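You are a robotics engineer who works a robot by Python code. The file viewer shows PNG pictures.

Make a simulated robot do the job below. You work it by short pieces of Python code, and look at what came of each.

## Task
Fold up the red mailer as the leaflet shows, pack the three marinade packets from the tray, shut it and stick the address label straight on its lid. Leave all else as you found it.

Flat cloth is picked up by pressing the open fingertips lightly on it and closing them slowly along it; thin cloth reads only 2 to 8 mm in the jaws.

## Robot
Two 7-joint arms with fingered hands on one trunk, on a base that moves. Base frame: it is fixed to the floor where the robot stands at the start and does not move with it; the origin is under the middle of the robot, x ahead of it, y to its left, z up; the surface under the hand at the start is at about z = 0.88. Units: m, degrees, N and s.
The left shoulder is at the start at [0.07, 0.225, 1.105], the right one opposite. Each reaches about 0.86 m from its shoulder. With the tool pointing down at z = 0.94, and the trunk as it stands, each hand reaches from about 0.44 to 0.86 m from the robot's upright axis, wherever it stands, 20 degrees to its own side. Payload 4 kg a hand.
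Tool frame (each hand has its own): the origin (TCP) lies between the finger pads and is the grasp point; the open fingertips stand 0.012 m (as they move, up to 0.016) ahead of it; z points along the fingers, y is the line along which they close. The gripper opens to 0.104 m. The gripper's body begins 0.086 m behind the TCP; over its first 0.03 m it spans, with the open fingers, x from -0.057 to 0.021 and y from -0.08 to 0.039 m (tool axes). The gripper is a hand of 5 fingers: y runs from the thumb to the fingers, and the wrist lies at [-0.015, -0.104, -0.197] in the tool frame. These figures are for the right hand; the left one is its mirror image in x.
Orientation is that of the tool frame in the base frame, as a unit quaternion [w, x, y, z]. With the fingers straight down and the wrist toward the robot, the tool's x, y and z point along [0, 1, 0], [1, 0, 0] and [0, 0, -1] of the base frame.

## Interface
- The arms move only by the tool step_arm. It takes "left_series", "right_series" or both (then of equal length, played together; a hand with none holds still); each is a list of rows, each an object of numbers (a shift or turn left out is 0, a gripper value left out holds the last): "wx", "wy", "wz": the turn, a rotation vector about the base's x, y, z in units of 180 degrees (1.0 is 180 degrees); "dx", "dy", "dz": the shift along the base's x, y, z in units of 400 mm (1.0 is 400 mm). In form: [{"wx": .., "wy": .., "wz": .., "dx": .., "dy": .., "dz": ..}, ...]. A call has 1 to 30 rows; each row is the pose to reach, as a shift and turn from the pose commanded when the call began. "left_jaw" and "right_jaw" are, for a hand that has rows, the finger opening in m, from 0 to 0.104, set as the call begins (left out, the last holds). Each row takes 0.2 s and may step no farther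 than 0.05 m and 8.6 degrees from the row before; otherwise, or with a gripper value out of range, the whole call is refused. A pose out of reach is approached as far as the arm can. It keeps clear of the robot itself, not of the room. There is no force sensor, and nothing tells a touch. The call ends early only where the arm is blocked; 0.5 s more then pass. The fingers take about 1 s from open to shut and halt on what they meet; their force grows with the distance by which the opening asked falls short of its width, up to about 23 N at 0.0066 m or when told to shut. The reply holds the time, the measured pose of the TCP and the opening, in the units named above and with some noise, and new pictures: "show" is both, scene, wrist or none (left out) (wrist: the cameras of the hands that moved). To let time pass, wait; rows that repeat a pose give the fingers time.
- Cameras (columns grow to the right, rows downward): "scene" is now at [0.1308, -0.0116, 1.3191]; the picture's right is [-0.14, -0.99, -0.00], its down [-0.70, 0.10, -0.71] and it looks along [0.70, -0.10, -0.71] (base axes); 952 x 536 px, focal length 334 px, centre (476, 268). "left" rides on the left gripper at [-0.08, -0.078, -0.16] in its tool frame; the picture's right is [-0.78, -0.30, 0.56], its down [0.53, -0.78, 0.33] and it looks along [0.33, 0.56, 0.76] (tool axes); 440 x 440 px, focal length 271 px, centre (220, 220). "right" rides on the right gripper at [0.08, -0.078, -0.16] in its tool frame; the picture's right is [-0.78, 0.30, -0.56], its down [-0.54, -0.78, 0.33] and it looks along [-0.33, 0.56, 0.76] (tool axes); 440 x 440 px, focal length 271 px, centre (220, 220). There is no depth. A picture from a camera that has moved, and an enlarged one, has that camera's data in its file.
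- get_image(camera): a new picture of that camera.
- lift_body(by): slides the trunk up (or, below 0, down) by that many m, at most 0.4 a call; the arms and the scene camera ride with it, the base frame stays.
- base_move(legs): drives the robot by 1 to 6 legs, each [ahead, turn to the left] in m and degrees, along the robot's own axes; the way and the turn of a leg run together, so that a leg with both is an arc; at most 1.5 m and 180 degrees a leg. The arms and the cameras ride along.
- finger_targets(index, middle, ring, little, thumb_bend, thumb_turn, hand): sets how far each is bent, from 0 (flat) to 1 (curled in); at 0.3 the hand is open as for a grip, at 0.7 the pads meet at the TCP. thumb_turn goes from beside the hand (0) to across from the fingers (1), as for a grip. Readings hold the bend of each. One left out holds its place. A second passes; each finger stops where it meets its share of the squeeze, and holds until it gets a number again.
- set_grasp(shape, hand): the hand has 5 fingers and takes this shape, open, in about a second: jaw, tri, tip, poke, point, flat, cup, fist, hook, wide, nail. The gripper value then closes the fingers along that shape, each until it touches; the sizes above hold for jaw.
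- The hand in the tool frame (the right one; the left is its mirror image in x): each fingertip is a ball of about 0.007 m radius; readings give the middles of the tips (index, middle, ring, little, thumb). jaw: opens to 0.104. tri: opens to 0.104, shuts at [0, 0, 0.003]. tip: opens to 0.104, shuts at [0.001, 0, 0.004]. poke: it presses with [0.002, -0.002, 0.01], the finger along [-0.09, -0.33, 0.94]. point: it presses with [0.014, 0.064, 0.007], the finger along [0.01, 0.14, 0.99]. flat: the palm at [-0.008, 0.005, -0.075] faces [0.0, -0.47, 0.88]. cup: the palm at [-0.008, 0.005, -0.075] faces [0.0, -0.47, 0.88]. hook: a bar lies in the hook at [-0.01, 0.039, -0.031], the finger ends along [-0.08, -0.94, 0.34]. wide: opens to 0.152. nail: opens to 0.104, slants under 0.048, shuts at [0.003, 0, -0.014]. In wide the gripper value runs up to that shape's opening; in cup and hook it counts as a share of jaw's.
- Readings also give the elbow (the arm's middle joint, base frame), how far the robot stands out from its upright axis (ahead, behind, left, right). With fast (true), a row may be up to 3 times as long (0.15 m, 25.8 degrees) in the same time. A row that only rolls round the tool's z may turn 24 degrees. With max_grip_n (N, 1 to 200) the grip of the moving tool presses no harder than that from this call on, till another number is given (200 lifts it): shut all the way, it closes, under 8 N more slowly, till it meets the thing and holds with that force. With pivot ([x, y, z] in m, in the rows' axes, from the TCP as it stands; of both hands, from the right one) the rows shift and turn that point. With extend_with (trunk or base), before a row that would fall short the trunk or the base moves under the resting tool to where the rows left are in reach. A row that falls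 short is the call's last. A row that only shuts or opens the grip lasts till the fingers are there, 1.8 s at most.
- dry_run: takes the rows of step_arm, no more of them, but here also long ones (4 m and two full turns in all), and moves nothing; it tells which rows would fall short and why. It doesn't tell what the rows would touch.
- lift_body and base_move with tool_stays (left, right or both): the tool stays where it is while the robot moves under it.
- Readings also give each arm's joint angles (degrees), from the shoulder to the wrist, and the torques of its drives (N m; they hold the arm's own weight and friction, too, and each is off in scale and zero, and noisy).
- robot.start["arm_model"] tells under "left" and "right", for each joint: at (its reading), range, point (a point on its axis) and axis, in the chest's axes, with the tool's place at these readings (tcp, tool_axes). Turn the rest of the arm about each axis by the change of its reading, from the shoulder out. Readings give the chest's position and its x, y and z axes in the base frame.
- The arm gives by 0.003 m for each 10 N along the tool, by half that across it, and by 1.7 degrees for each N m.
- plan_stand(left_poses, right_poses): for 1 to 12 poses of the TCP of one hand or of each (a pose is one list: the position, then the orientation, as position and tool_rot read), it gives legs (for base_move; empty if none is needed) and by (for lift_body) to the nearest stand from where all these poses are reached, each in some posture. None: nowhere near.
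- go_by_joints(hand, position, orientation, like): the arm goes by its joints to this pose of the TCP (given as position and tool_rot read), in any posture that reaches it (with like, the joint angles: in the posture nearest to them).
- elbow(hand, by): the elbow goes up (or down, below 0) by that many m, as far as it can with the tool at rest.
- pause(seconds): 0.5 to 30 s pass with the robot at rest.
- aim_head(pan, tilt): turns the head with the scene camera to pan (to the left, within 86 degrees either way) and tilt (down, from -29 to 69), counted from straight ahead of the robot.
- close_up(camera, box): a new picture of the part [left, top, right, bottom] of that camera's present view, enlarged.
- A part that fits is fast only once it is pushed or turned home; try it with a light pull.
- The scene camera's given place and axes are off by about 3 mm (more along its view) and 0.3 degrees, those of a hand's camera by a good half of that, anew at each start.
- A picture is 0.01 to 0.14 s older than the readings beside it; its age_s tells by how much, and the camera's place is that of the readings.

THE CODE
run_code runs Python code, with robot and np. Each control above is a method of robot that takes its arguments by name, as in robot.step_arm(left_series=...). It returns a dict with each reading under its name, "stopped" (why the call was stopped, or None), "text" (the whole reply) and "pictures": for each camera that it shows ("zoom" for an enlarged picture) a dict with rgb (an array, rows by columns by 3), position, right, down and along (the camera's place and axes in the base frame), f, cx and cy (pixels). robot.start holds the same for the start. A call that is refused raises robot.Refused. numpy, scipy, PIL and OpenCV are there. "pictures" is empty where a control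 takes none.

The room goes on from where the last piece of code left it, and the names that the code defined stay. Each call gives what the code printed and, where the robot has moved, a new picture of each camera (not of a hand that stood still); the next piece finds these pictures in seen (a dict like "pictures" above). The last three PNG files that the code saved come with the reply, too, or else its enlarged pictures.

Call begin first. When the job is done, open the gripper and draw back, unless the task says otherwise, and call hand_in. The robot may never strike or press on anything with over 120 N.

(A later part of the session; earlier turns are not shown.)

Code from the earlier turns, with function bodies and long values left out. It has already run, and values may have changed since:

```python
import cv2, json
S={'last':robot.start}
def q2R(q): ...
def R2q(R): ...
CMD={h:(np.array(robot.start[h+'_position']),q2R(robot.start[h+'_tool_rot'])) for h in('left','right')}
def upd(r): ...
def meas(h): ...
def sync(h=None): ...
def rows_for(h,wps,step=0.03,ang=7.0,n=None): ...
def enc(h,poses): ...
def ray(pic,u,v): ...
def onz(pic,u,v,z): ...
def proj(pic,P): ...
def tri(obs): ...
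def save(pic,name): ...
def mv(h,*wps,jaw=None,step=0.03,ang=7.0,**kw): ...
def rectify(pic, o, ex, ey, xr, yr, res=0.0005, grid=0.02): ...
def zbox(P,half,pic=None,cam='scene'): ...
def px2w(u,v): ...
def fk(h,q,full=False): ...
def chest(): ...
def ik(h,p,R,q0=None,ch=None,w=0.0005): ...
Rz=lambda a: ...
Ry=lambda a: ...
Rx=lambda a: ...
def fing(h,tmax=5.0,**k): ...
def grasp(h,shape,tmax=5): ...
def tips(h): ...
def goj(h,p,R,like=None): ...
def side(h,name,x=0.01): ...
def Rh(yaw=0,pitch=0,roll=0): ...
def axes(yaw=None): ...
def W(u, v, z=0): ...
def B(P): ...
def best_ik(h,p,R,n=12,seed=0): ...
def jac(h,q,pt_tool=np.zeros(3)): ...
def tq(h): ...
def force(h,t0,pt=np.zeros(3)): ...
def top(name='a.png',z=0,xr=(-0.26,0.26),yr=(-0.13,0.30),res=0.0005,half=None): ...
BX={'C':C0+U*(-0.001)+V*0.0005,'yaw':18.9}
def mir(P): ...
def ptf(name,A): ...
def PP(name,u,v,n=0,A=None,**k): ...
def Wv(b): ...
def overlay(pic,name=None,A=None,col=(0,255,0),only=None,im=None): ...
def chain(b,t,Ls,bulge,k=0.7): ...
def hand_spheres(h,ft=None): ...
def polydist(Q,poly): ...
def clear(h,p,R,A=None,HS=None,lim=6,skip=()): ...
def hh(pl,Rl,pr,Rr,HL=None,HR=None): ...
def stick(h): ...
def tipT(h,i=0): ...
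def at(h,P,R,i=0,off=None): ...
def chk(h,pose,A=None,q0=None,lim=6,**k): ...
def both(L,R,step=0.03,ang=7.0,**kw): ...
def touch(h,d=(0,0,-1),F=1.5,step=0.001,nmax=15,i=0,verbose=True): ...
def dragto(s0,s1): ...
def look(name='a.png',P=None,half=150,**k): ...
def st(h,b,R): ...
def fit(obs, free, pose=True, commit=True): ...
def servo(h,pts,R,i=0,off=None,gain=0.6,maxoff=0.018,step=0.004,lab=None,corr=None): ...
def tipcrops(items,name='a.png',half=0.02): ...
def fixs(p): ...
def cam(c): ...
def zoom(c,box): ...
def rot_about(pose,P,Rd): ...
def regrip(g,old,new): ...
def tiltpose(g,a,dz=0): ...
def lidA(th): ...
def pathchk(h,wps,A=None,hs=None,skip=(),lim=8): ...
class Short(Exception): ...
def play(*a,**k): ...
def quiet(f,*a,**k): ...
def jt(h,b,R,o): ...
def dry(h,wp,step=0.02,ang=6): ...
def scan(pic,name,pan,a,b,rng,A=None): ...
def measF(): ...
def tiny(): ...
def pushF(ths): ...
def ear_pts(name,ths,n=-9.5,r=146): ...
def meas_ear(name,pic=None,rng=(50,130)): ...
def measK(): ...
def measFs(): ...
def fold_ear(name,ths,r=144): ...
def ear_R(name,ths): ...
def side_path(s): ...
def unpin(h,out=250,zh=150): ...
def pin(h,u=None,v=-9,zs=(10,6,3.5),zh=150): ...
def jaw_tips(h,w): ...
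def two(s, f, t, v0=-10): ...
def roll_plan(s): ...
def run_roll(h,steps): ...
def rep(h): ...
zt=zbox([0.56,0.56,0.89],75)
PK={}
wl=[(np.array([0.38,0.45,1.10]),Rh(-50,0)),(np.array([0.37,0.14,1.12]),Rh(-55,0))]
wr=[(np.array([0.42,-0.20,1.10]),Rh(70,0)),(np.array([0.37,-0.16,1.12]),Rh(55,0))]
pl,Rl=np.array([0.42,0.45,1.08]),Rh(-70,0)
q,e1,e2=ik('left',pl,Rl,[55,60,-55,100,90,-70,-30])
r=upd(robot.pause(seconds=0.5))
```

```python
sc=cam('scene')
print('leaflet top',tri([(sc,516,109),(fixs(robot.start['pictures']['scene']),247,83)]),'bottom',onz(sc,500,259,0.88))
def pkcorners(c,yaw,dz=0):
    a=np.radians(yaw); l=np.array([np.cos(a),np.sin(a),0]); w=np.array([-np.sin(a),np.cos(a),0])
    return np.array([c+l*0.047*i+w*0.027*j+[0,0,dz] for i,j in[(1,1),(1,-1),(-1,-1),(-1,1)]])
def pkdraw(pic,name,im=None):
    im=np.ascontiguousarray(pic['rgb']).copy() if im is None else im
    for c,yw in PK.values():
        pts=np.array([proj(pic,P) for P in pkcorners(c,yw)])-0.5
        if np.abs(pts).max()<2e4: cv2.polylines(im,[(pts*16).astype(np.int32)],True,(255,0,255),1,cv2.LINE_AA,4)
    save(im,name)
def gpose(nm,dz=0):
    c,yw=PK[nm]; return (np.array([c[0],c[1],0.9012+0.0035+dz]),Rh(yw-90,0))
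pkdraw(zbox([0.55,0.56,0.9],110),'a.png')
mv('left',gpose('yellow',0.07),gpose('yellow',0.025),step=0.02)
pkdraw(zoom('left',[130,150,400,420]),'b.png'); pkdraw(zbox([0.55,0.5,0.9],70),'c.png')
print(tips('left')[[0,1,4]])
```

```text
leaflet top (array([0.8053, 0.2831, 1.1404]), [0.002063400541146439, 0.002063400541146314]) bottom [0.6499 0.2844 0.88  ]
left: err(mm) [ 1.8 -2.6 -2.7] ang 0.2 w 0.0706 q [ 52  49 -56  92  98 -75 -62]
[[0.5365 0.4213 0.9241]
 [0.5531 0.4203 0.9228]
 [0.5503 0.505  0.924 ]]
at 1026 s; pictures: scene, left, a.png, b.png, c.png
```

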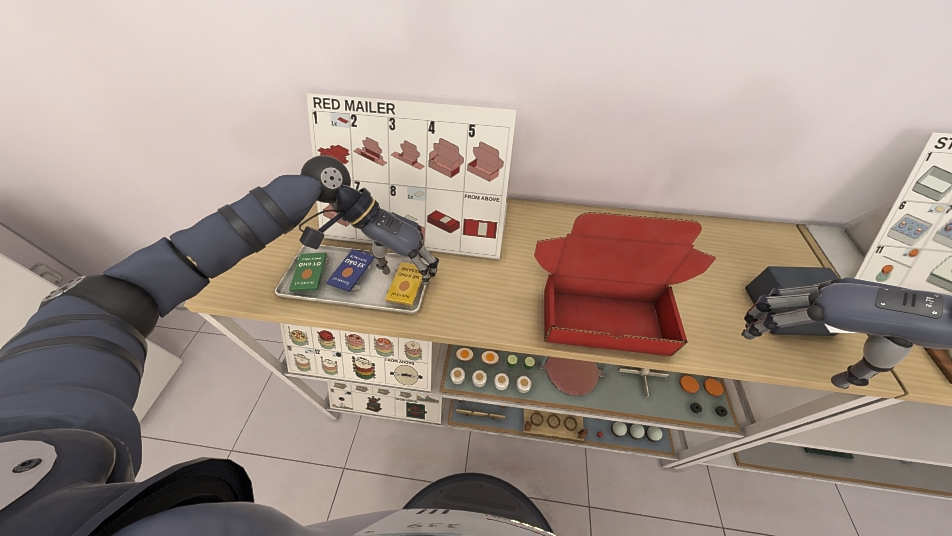

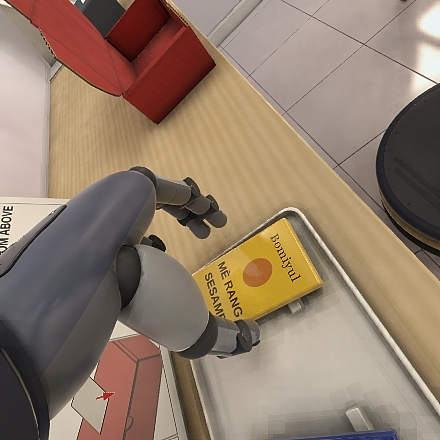

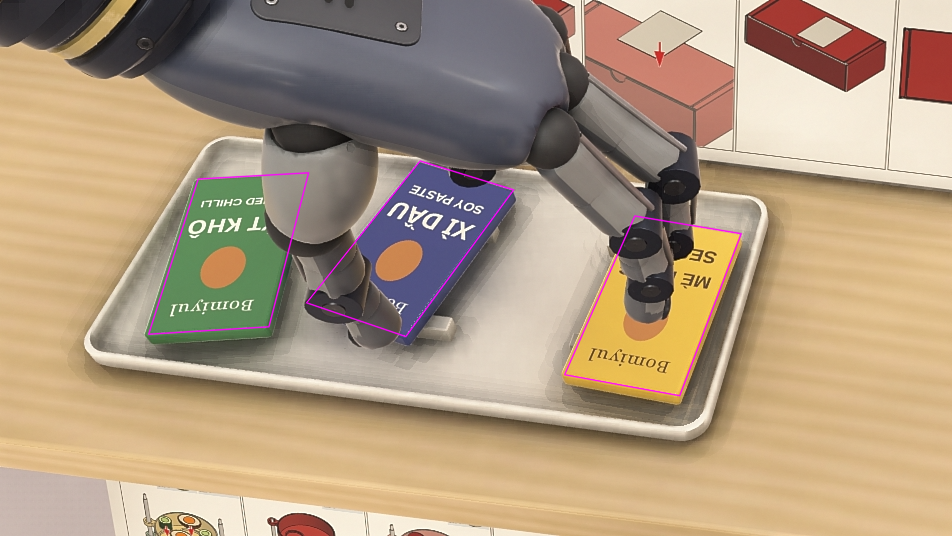

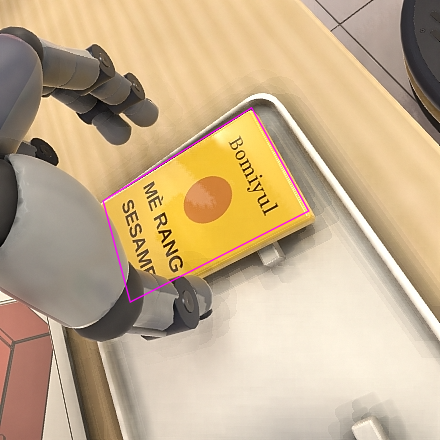

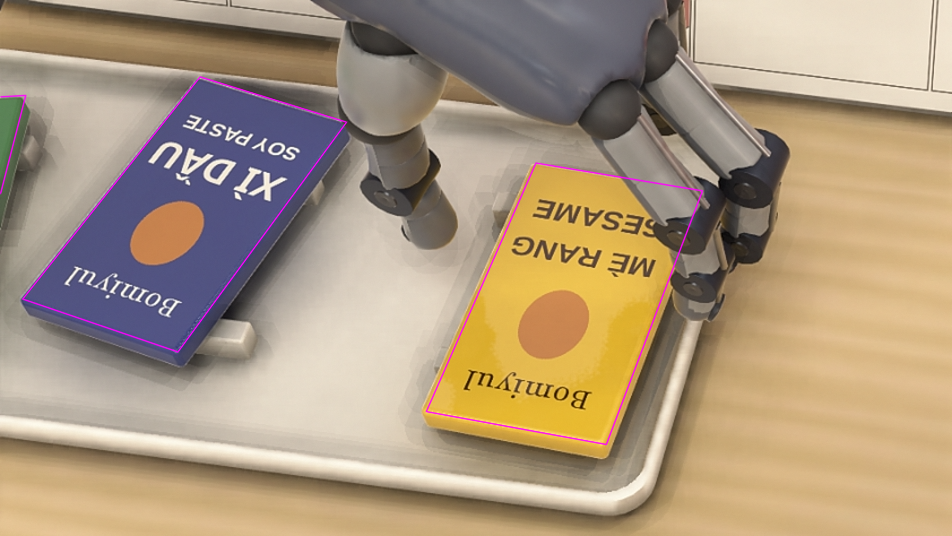

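```python
ps=cam('scene'); pkdraw(ps,'s.png')
pl=cam('left'); pkdraw(pl,'l.png')
z=zbox([0.55,0.5,0.9],110); pkdraw(z,'z.png')
print(tips('left').round(4)); print(meas('left')[0],CMD['left'][0],gpose('yellow',0.025)[0])
```

```text
[[0.5365 0.4213 0.9241]
 [0.5531 0.4203 0.9228]
 [0.5732 0.4679 0.9821]
 [0.5848 0.4679 0.9893]
 [0.5503 0.505  0.924 ]]
[0.5471 0.4625 0.927 ] [0.5453 0.4651 0.9297] [0.5453 0.4651 0.9297]
at 1026 s; pictures: s.png, l.png, z.png
```

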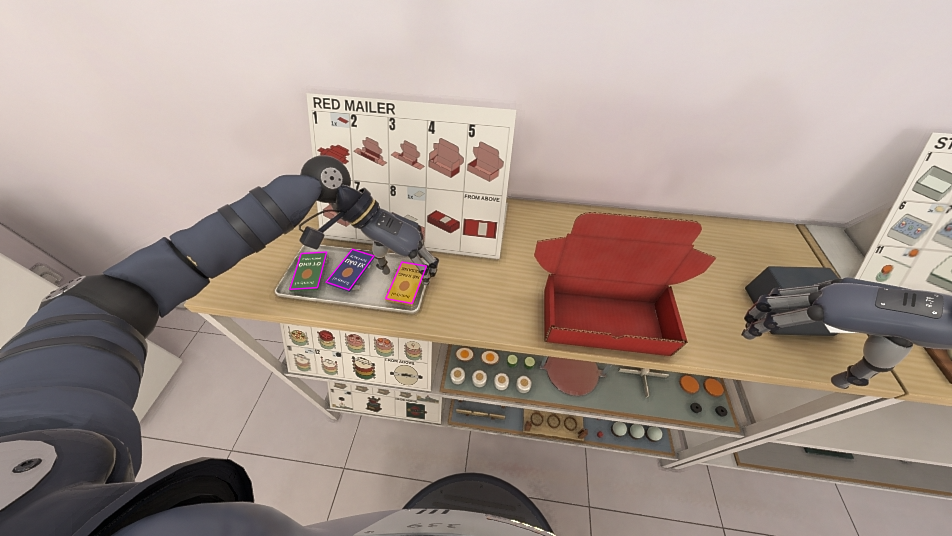

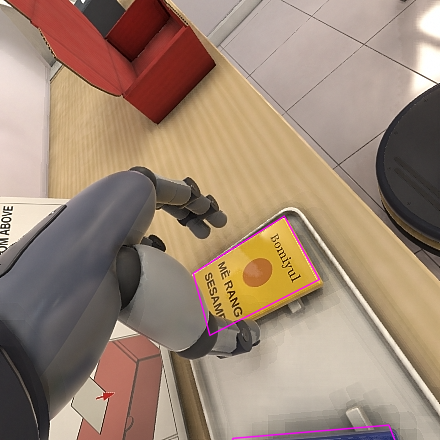

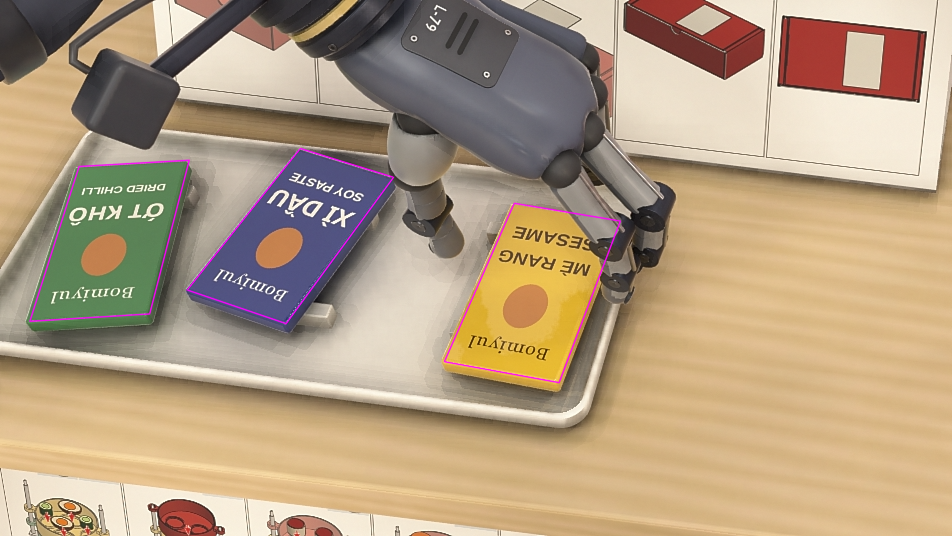

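```python
def gpose(nm,dz=0,back=0.007):
    c,yw=PK[nm]; d=Rz(yw).apply([-back,0,0]); return (np.array([c[0],c[1],0.9012+0.0035+dz])+d,Rh(yw-90,0))
sync('left')
mv('left',gpose('yellow',0.012),step=0.006)
print(tips('left').round(4))
t0=tq('left')
mv('left',gpose('yellow',0.0),step=0.003)
print(tips('left').round(4),force('left',t0).round(1))
pl=cam('left'); pkdraw(pl,'l.png')
z=zbox([0.55,0.46,0.9],70); pkdraw(z,'z.png')
```

```text
left: err(mm) [-0.4 -0.   1.3] ang 0.5 w 0.0706 q [ 50  50 -56  93  98 -74 -62]
[[0.5274 0.4244 0.9146]
 [0.5439 0.4234 0.9132]
 [0.5641 0.4704 0.9731]
 [0.5757 0.4704 0.9803]
 [0.541  0.5081 0.9155]]
left: err(mm) [-0.1  0.4  2.3] ang 0.3 w 0.0706 q [ 49  50 -56  92  97 -73 -64]
[[0.5277 0.4248 0.9037]
 [0.5442 0.4238 0.9023]
 [0.5643 0.4709 0.9621]
 [0.5758 0.4709 0.9693]
 [0.5413 0.5085 0.9045]] [0.5 0.3 0.3]
at 1029 s; pictures: scene, left, l.png, z.png
```

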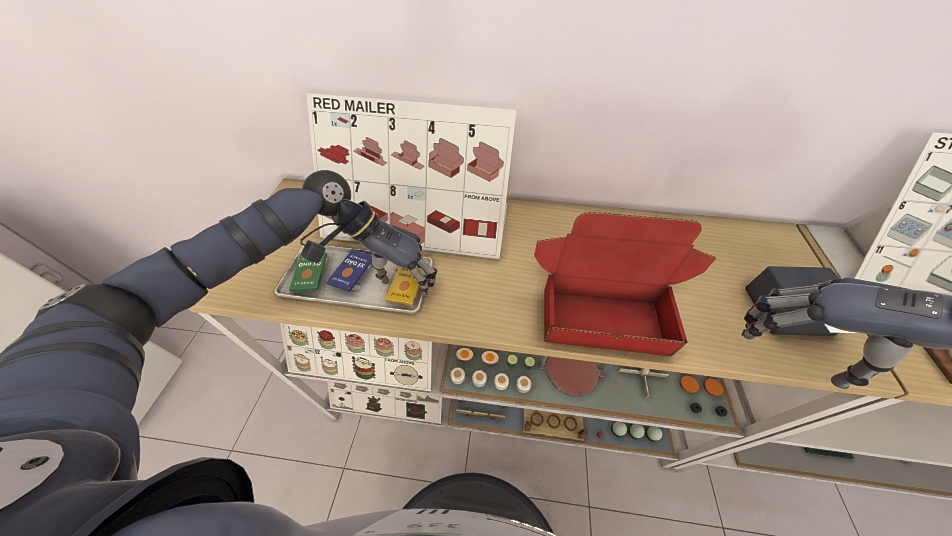

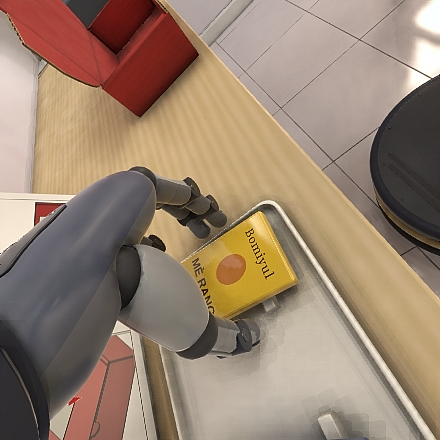

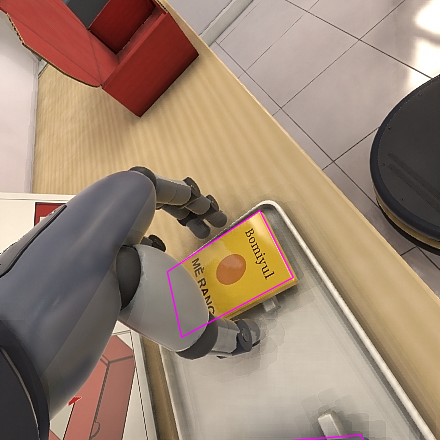

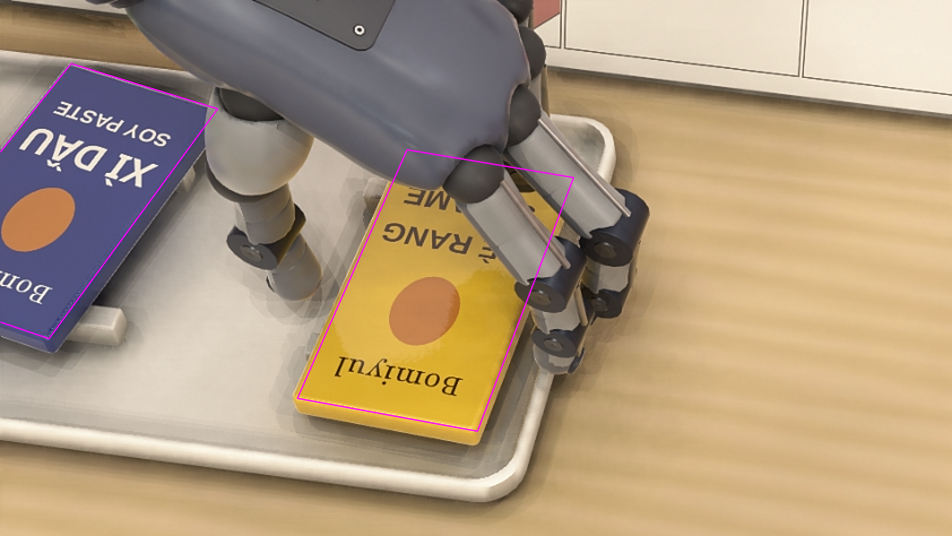

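```python
p,R=CMD['left']
mv('left',(p,R),(p,R),jaw=0.062)
print(tips('left').round(4))
t0=tq('left')
mv('left',p+[0,-0.0008,-0.0026],step=0.002)
print(tips('left').round(4),force('left',t0).round(1))
p,R=CMD['left']
r=play(L=[(p,R)]*4,lj=0.0,max_grip_n=8)
print(r['left_grip_width'],tips('left').round(4),force('left',t0).round(1))
z=zbox([0.55,0.46,0.9],70); pkdraw(z,'z.png')
```

```text
left: err(mm) [-0.3  0.3  2.5] ang 0.3 w 0.063 q [ 49  50 -56  92  97 -73 -63]
[[0.5278 0.4286 0.9035]
 [0.5449 0.4283 0.9032]
 [0.5641 0.4708 0.9623]
 [0.5736 0.4712 0.969 ]
 [0.5402 0.5041 0.9036]]
left: err(mm) [-0.4  1.8  2.8] ang 0.5 w 0.0632 q [ 49  49 -56  92  97 -73 -64]
[[0.5277 0.4293 0.9011]
 [0.5447 0.429  0.9008]
 [0.5641 0.4714 0.96  ]
 [0.5736 0.4718 0.9667]
 [0.5403 0.5051 0.9023]] [-0.2  0.5  1.2]
left: err(mm) [-0.3  1.7  2.8] ang 0.3 w 0.0508 q [ 49  49 -56  92  97 -73 -64]
0.0508 [[0.5264 0.4345 0.9011]
 [0.5444 0.4328 0.9007]
 [0.5638 0.4715 0.968 ]
 [0.574  0.4707 0.9734]
 [0.5398 0.5009 0.9016]] [0.1 0.1 0.4]
at 1032 s; pictures: scene, left, z.png
```

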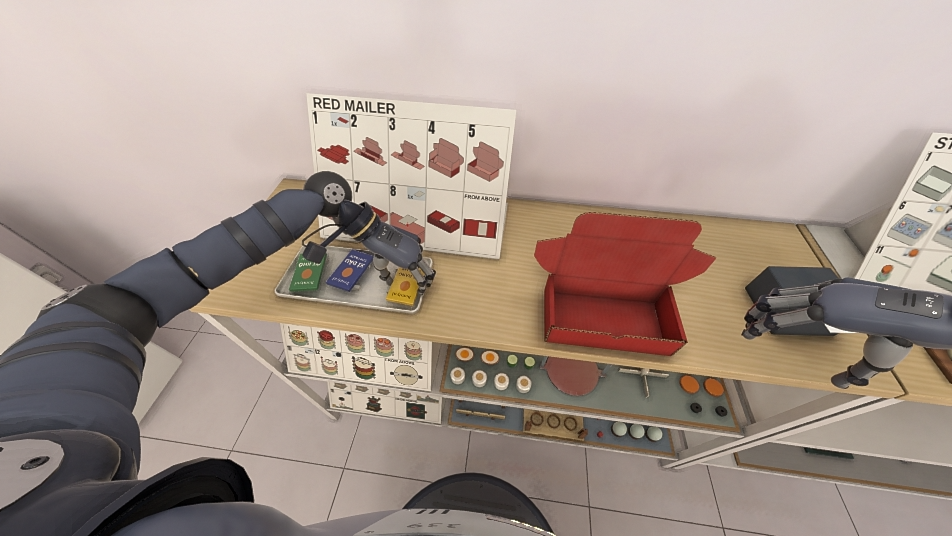

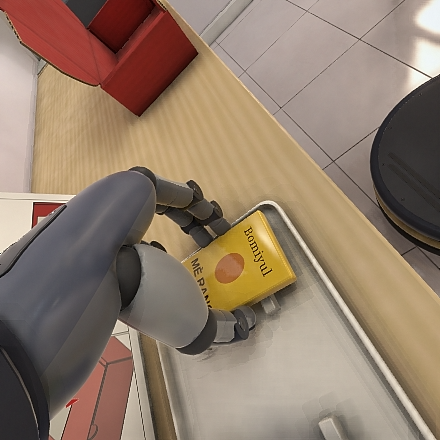

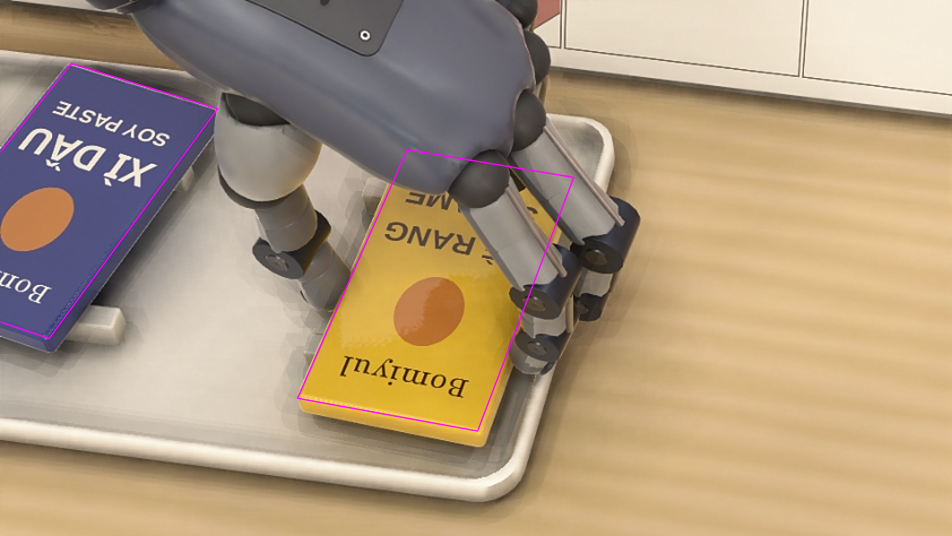

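```python
pm,Rm=meas('left')
# packet in tool frame
def pk_in_tool(nm):
    pm,Rm=meas('left'); c,yw=PK[nm]
    return Rm.inv().apply(np.array(pkcorners(c,yw))-pm)
PT=pk_in_tool('yellow'); print(PT.round(4))
p,R=CMD['left']
mv('left',p+[0,0,0.015],step=0.005)
mv('left',p+[-0.01,-0.01,0.075],step=0.015)
def held_draw(pic,name):
    pm,Rm=meas('left'); im=np.ascontiguousarray(pic['rgb']).copy()
    pts=np.array([proj(pic,P) for P in pm+Rm.apply(PT)])-0.5
    cv2.polylines(im,[(pts*16).astype(np.int32)],True,(255,0,255),1,cv2.LINE_AA,4); save(im,name)
held_draw(zbox(meas('left')[0],70),'z.png')
held_draw(zoom('left',[140,170,340,370]),'l.png')
```

```text
[[ 0.0544 -0.0261  0.0005]
 [ 0.0544  0.0279  0.0002]
 [-0.0396  0.0278  0.0002]
 [-0.0396 -0.0262  0.0006]]
left: err(mm) [1.6 0.9 0.9] ang 0.5 w 0.0507 q [ 50  50 -56  93  97 -74 -62]
left: err(mm) [-0.7  0.3  1.8] ang 0.3 w 0.0507 q [ 54  51 -53 100  99 -78 -54]
at 1035 s; pictures: scene, left, z.png, l.png
```

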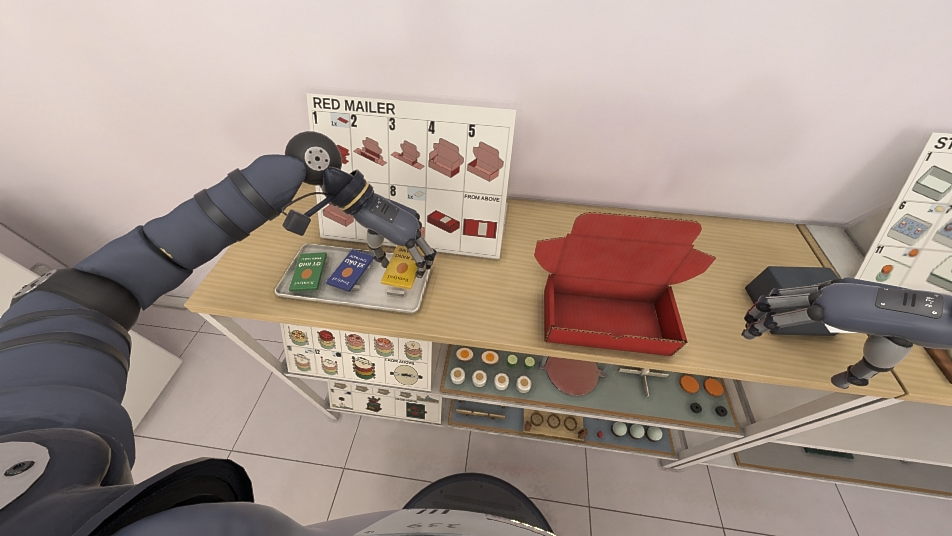

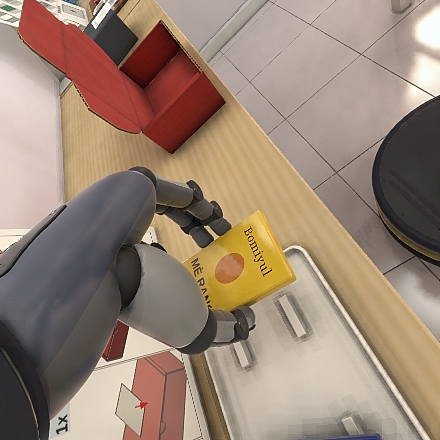

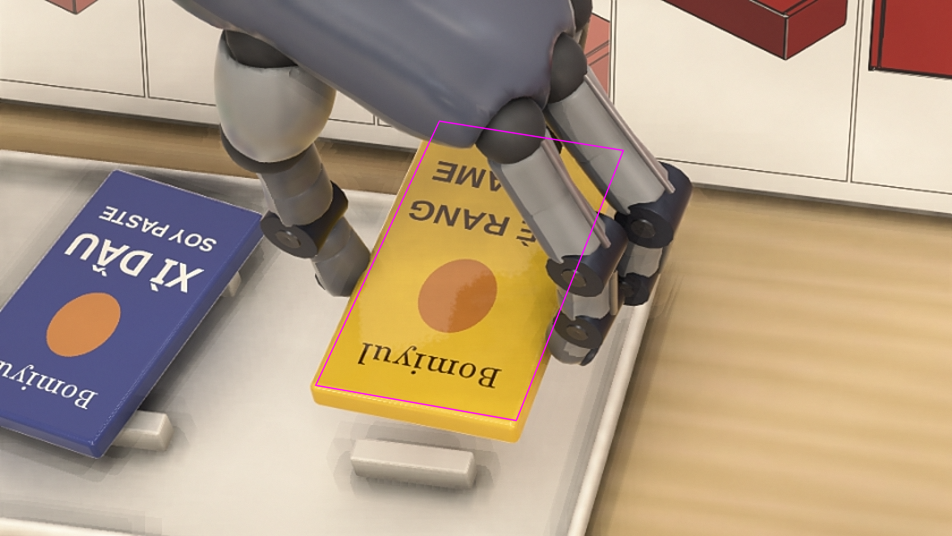

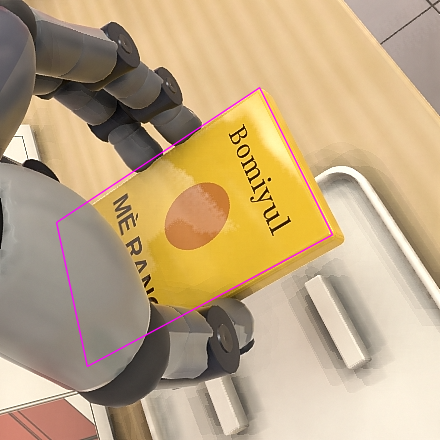

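```python
Rb=Rh(BX['yaw']-90,0)
wp=[(W(-250,-25,105),Rb),(W(0,-15,105),Rb),(W(0,-6,80),Rb)]
print(pathchk('left',wp)); print(dry('left',wp+[(W(0,-4,12),Rb)]))
mv('left',*wp,step=0.025)
print(B(meas('left')[0]))
z=zbox(W(0,0,50),120); overlay(z,'z.png')
overlay(cam('left'),'l.png')
```

```text
left path {'flap': ('palm', 5.1), 'lid': ('palm', 5.7)}
{'flap': ('palm', 5.1), 'lid': ('palm', 5.7)}
every row is in reach
True
left: err(mm) [1.  1.5 1.3] ang 0.3 w 0.0504 q [ 66  -2 -74  76  74 -64 -19]
[-1.5 -5.  81.3]
at 1040 s; pictures: scene, left, z.png, l.png
```

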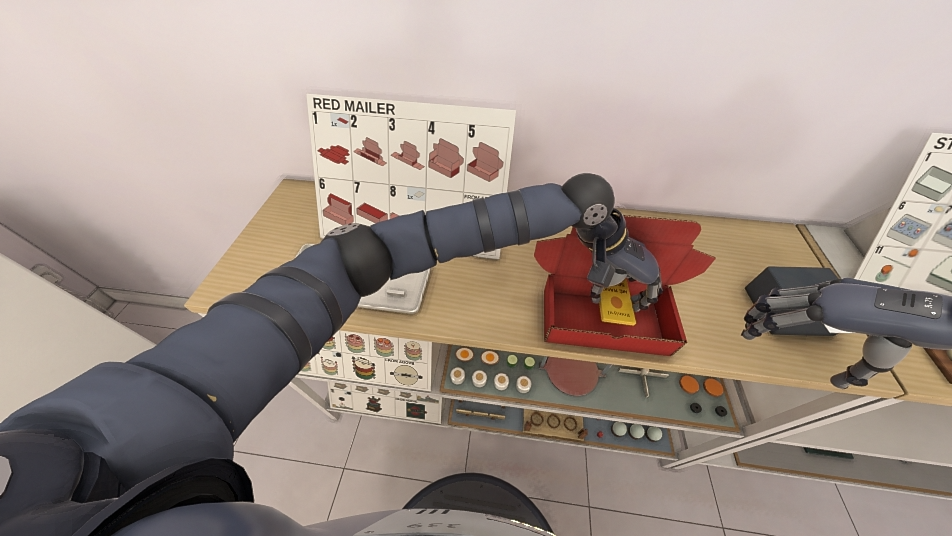

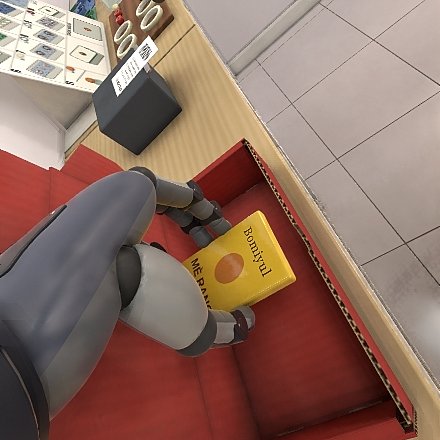

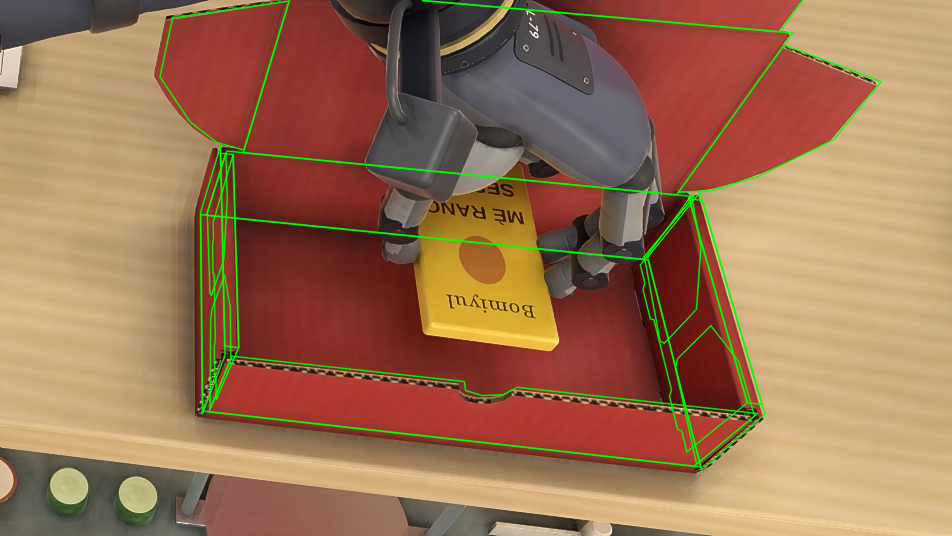

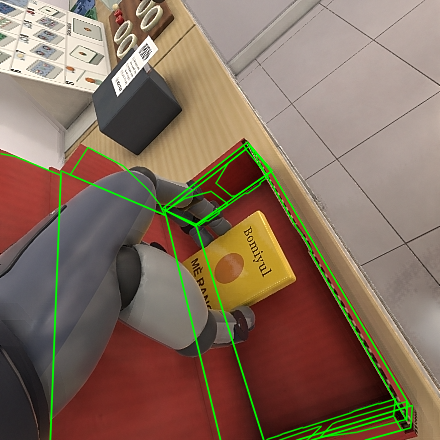

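```python
sync('left')
mv('left',W(0,-6.5,50),step=0.012)
print(B(meas('left')[0]))
z=zbox(W(0,0,50),120); overlay(z,'z0.png')
mv('left',W(0,-6.5,20),step=0.008); t0=tq('left'); print(B(meas('left')[0]))
for zz in (14,11,9):
    quiet(mv,'left',W(0,-6.5,zz),step=0.003); b=B(meas('left')[0]); f=force('left',t0); print(zz,b,f.round(1))
    if b[2]<12 or f[2]>3: break
z=zbox(W(0,0,50),120); save(z['rgb'],'z.png')
```

```text
left: err(mm) [ 0.6 -1.3 -0.2] ang 0.1 w 0.0504 q [ 63  -2 -75  74  72 -62 -20]
[ 1.4 -5.9 49.8]
left: err(mm) [ 0.5 -0.   1. ] ang 0.1 w 0.0504 q [ 64  -2 -81  72  75 -56 -22]
[ 0.1 -6.  21. ]
14 [ 1.3 -6.6 14.3] [ 0.4 -1.1 -1. ]
11 [ 1.1 -7.3 13. ] [ 0.2 -0.   2.9]
9 [ 1.1 -7.3 12.8] [ 0.1 -0.2  6. ]
at 1044 s; pictures: scene, left, z0.png, z.png
```

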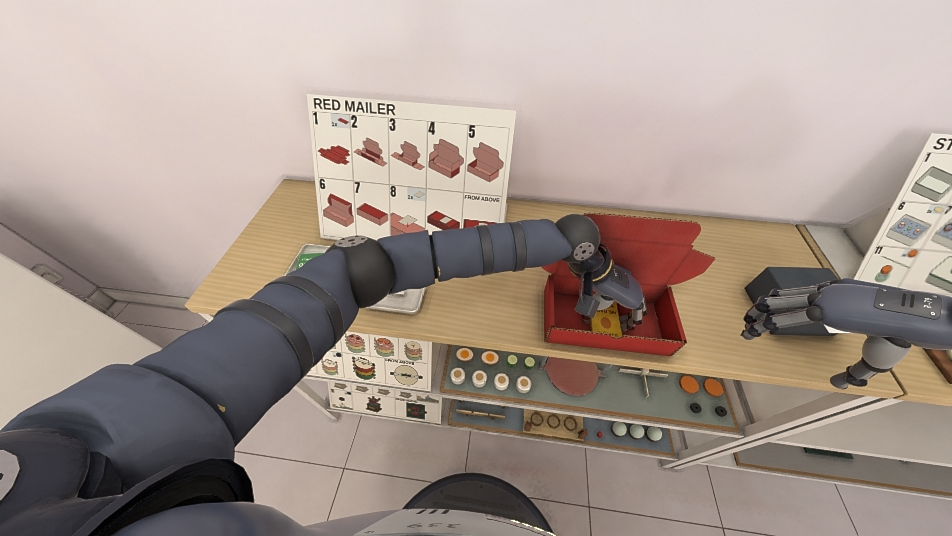

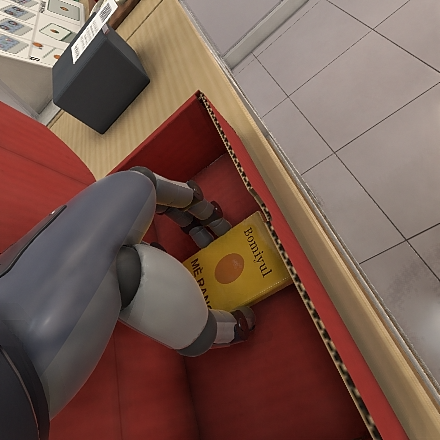

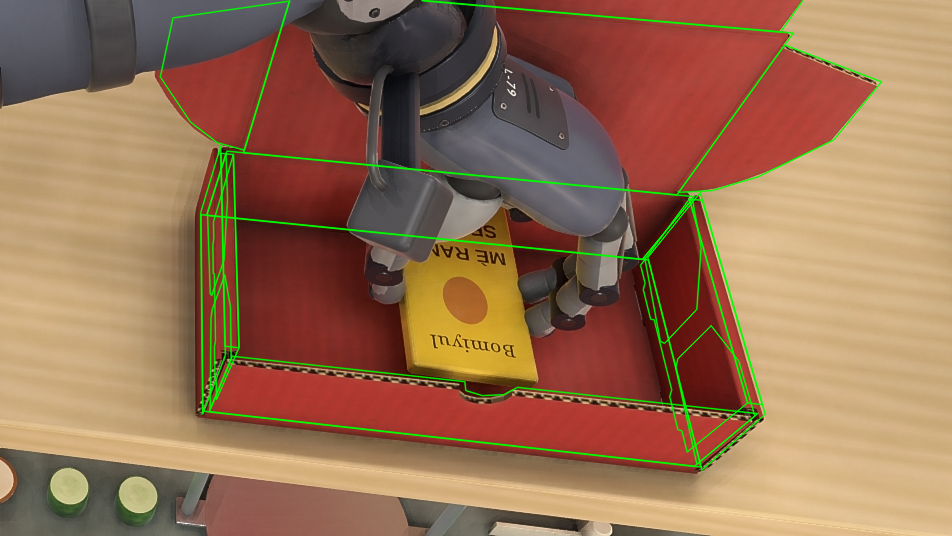

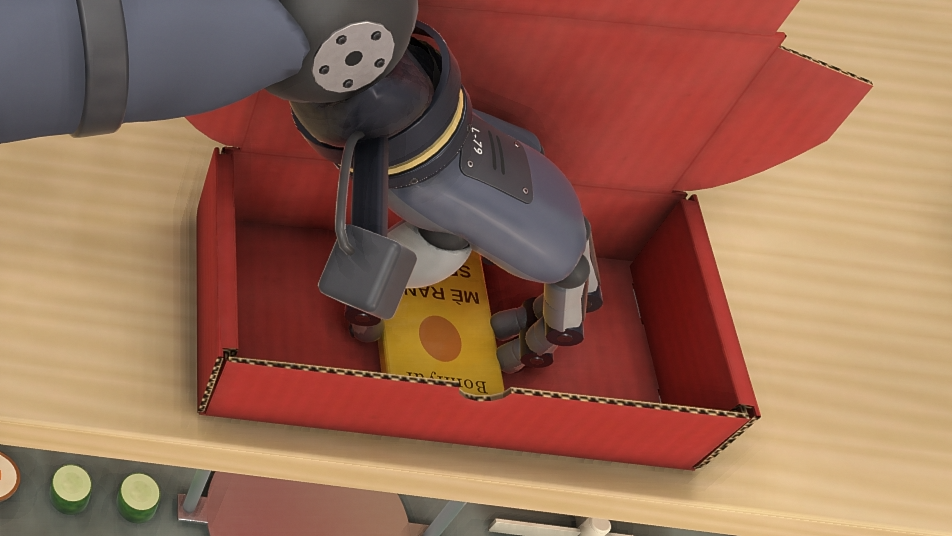

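```python
mv('left',W(0,-6.5,12.5),step=0.003)
p,R=CMD['left']; play(L=[(p,R)]*4,lj=0.066)
mv('left',W(0,-8,40),step=0.008)
mv('left',W(0,-15,105),step=0.02)
pl=cam('left'); overlay(pl,'l0.png')
g=gpose('blue',0.06)
wp=[(W(-250,-25,115),Rb),(g[0]+[-0.01,0,0.02],g[1]),gpose('blue',0.025)]
print(pathchk('left',wp)); assert dry('left',wp+[gpose('blue',0)])
mv('left',*wp,step=0.025)
print(tips('left').round(4))
z=zbox(W(0,0,50),120); overlay(z,'z0.png')
z=zbox([0.56,0.59,0.9],80); pkdraw(z,'z.png')
```

```text
left: err(mm) [-0.8 -0.6  0.6] ang 0.3 w 0.0504 q [ 64  -2 -82  71  76 -54 -22]
left: err(mm) [-1.  -0.8  0.9] ang 0.2 w 0.0664 q [ 64  -2 -82  71  76 -54 -22]
left: err(mm) [-0.7 -0.5  1.1] ang 0.0 w 0.0657 q [ 66  -1 -81  74  76 -57 -20]
left: err(mm) [-0.4 -0.1  0.2] ang 0.1 w 0.0657 q [ 72   0 -79  80  79 -62 -14]
left path {'leaf': ('wrist', 14.0), 'tray': ('mid3', 13.5)}
{'leaf': ('wrist', 14.0), 'tray': ('mid3', 13.5)}
every row is in reach
left: err(mm) [-2.2 -0.2 -0.7] ang 0.3 w 0.0657 q [ 60  57 -65  76 112 -84 -90]
[[0.5356 0.5536 0.925 ]
 [0.5528 0.5495 0.925 ]
 [0.5785 0.5921 0.9848]
 [0.5894 0.5909 0.9911]
 [0.563  0.631  0.926 ]]
at 1055 s; pictures: scene, left, l0.png, z0.png, z.png
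```

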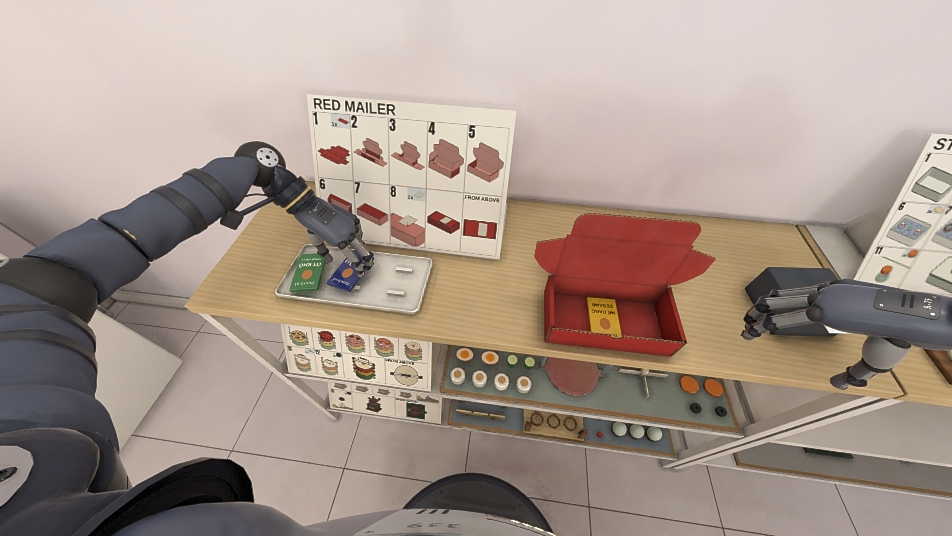

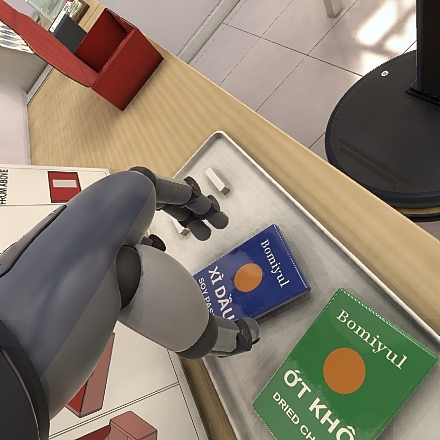

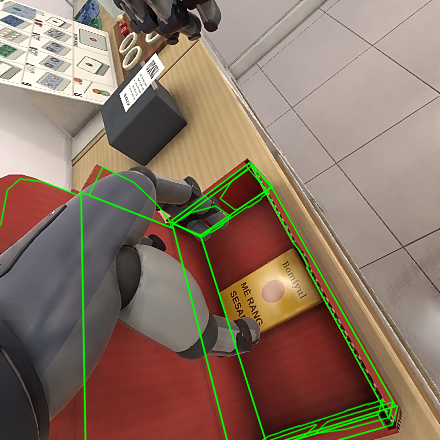

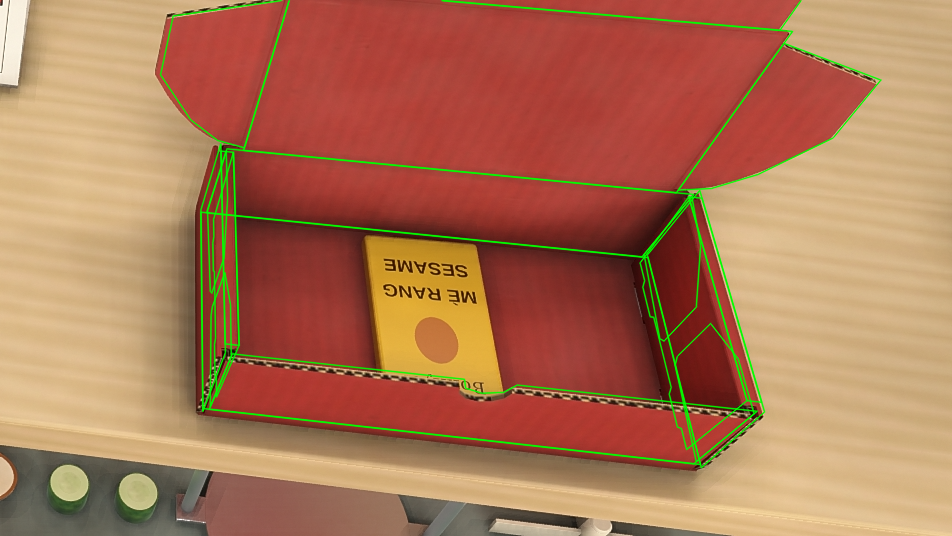

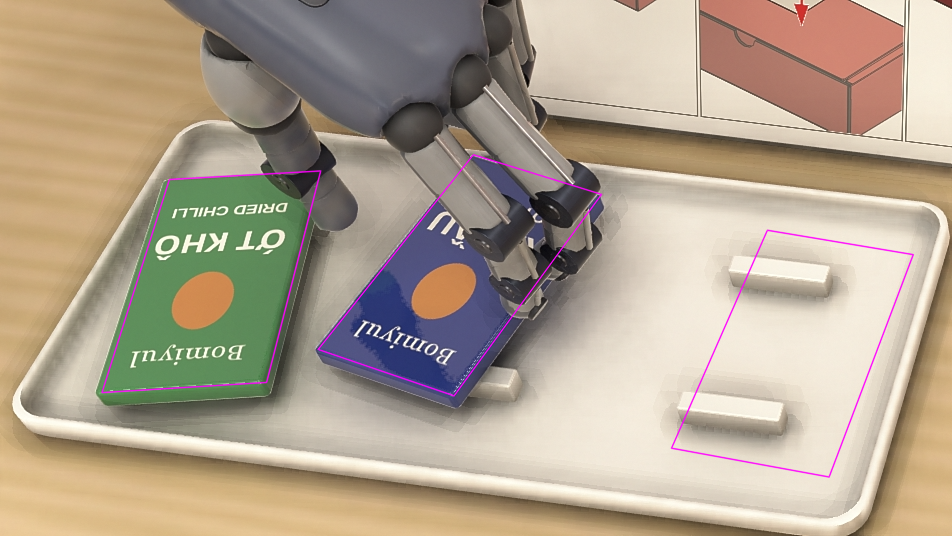

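```python
def go_exact(h,pose,step=0.004,tol=0.0009,n=2):
    quiet(mv,h,pose,step=step)
    for i in range(n):
        e=pose[0]-meas(h)[0]
        if np.abs(e).max()<tol: break
        quiet(mv,h,(CMD[h][0]+e*0.8,pose[1]),step=step)
    print('err',((meas(h)[0]-pose[0])*1000).round(1))
def pick(nm):
    global PT
    sync('left')
    go_exact('left',gpose(nm,0.012),step=0.006,n=1); t0=tq('left'); sync('left')
    go_exact('left',gpose(nm,-0.0005),step=0.003)
    f=force('left',t0); print(tips('left').round(4),f.round(1)); assert f[2]<3
    p,R=CMD['left']; r=play(L=[(p,R)]*4,lj=0.0,max_grip_n=8)
    print(r['left_grip_width'],tips('left').round(4)); assert 0.048<r['left_grip_width']<0.056
    PT=pk_in_tool(nm); print(PT.round(4))
    mv('left',p+[0,0,0.015],step=0.005)
    mv('left',p+[-0.015,-0.02,0.075],step=0.015)
    held_draw(zbox(meas('left')[0],70),'z.png')
    held_draw(zoom('left',[140,170,340,370]),'l.png')
pick('blue')
```

```text
err [0.6 1.5 0.5]
err [0.8 0.8 0.4]
[[0.5386 0.5546 0.9007]
 [0.5558 0.5505 0.9005]
 [0.5819 0.5931 0.9602]
 [0.5929 0.5918 0.9664]
 [0.566  0.632  0.9015]] [ 0.3 -0.4 -0.4]
left: err(mm) [ 0.1 -0.2  0.3] ang 0.3 w 0.0504 q [ 58  55 -65  74 111 -83 -92]
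0.0504 [[0.5403 0.5624 0.9007]
 [0.5586 0.5591 0.901 ]
 [0.5825 0.594  0.9667]
 [0.5931 0.5909 0.9724]
 [0.5647 0.6253 0.9022]]
[[ 0.0532 -0.026  -0.0002]
 [ 0.0533  0.028   0.    ]
 [-0.0407  0.0282  0.0004]
 [-0.0408 -0.0258  0.0001]]
left: err(mm) [-1.3 -1.8 -0.3] ang 0.3 w 0.0503 q [ 58  56 -64  75 111 -84 -91]
left: err(mm) [-1.4 -0.1  1. ] ang 0.3 w 0.0503 q [ 64  60 -65  85 114 -85 -82]
at 1063 s; pictures: scene, left, z.png, l.png
```

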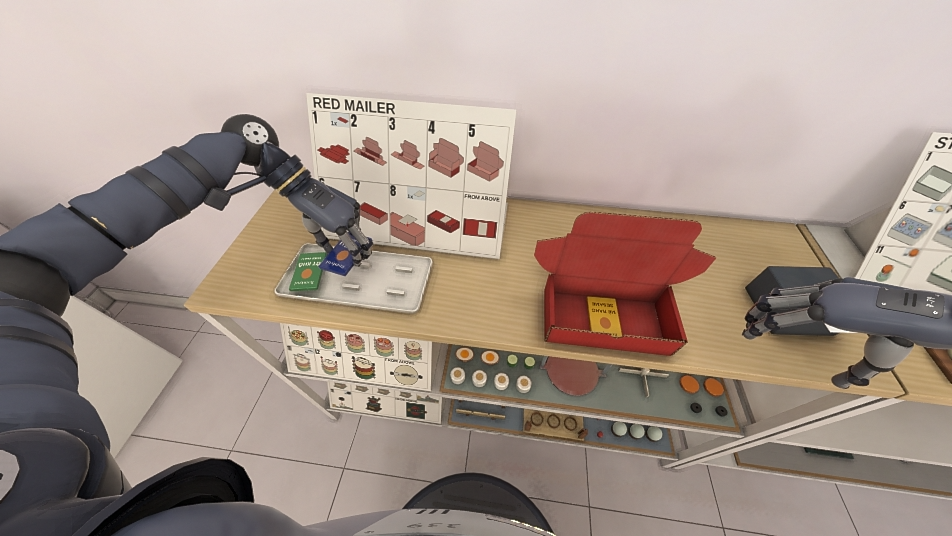

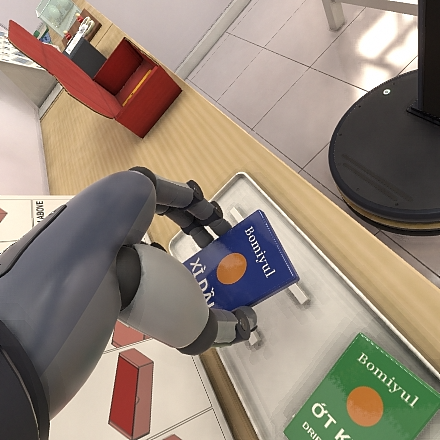

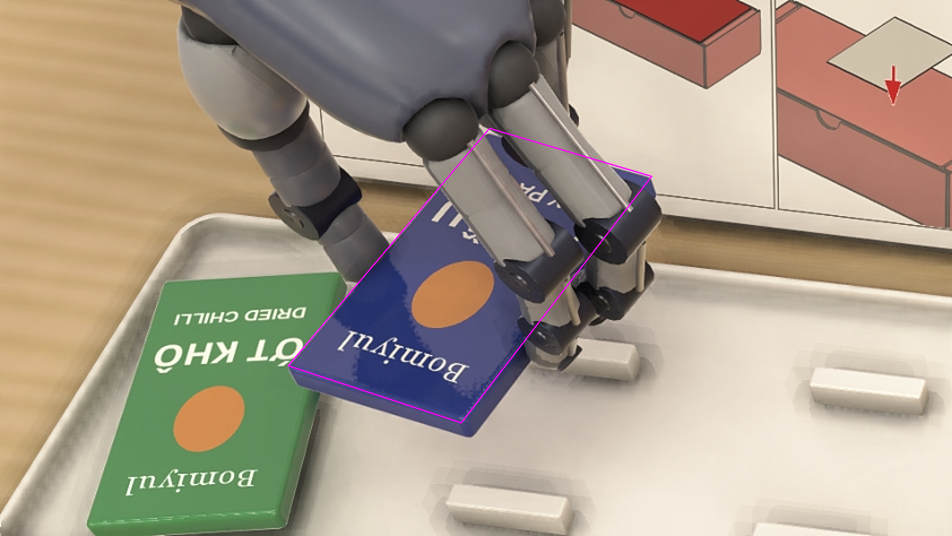

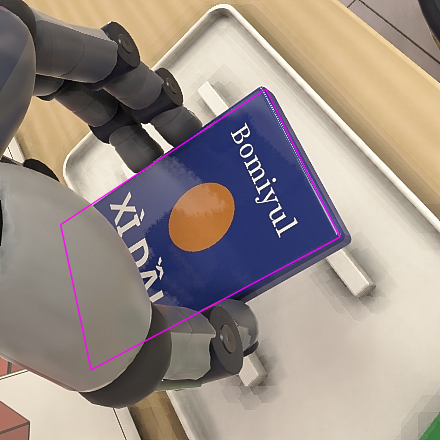

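```python
z=zbox(W(0,0,20),70); 
im=np.ascontiguousarray(z['rgb']).copy()
pts=np.array([proj(z,W(u,v,10)) for u,v in [(-27,50),(27,50),(27,-44),(-27,-44)]])-0.5
cv2.polylines(im,[(pts*16).astype(np.int32)],True,(255,0,255),1,cv2.LINE_AA,4); save(im,'y.png')
wp=[(W(-250,-25,115),Rb),(W(0,-15,105),Rb),(W(0,-6,80),Rb)]
print(pathchk('left',wp)); assert dry('left',wp+[(W(0,-4,22),Rb)])
mv('left',*wp,step=0.025)
print(B(meas('left')[0]))
```

```text
left path {'flap': ('palm', 5.1), 'lid': ('palm', 5.7)}
{'flap': ('palm', 5.1), 'lid': ('palm', 5.7)}
every row is in reach
left: err(mm) [ 0.2 -2.3 -2.1] ang 0.4 w 0.0502 q [ 70  -1 -80  76  79 -59 -18]
[ 2.3 -5.8 77.9]
at 1068 s; pictures: scene, left, y.png
```

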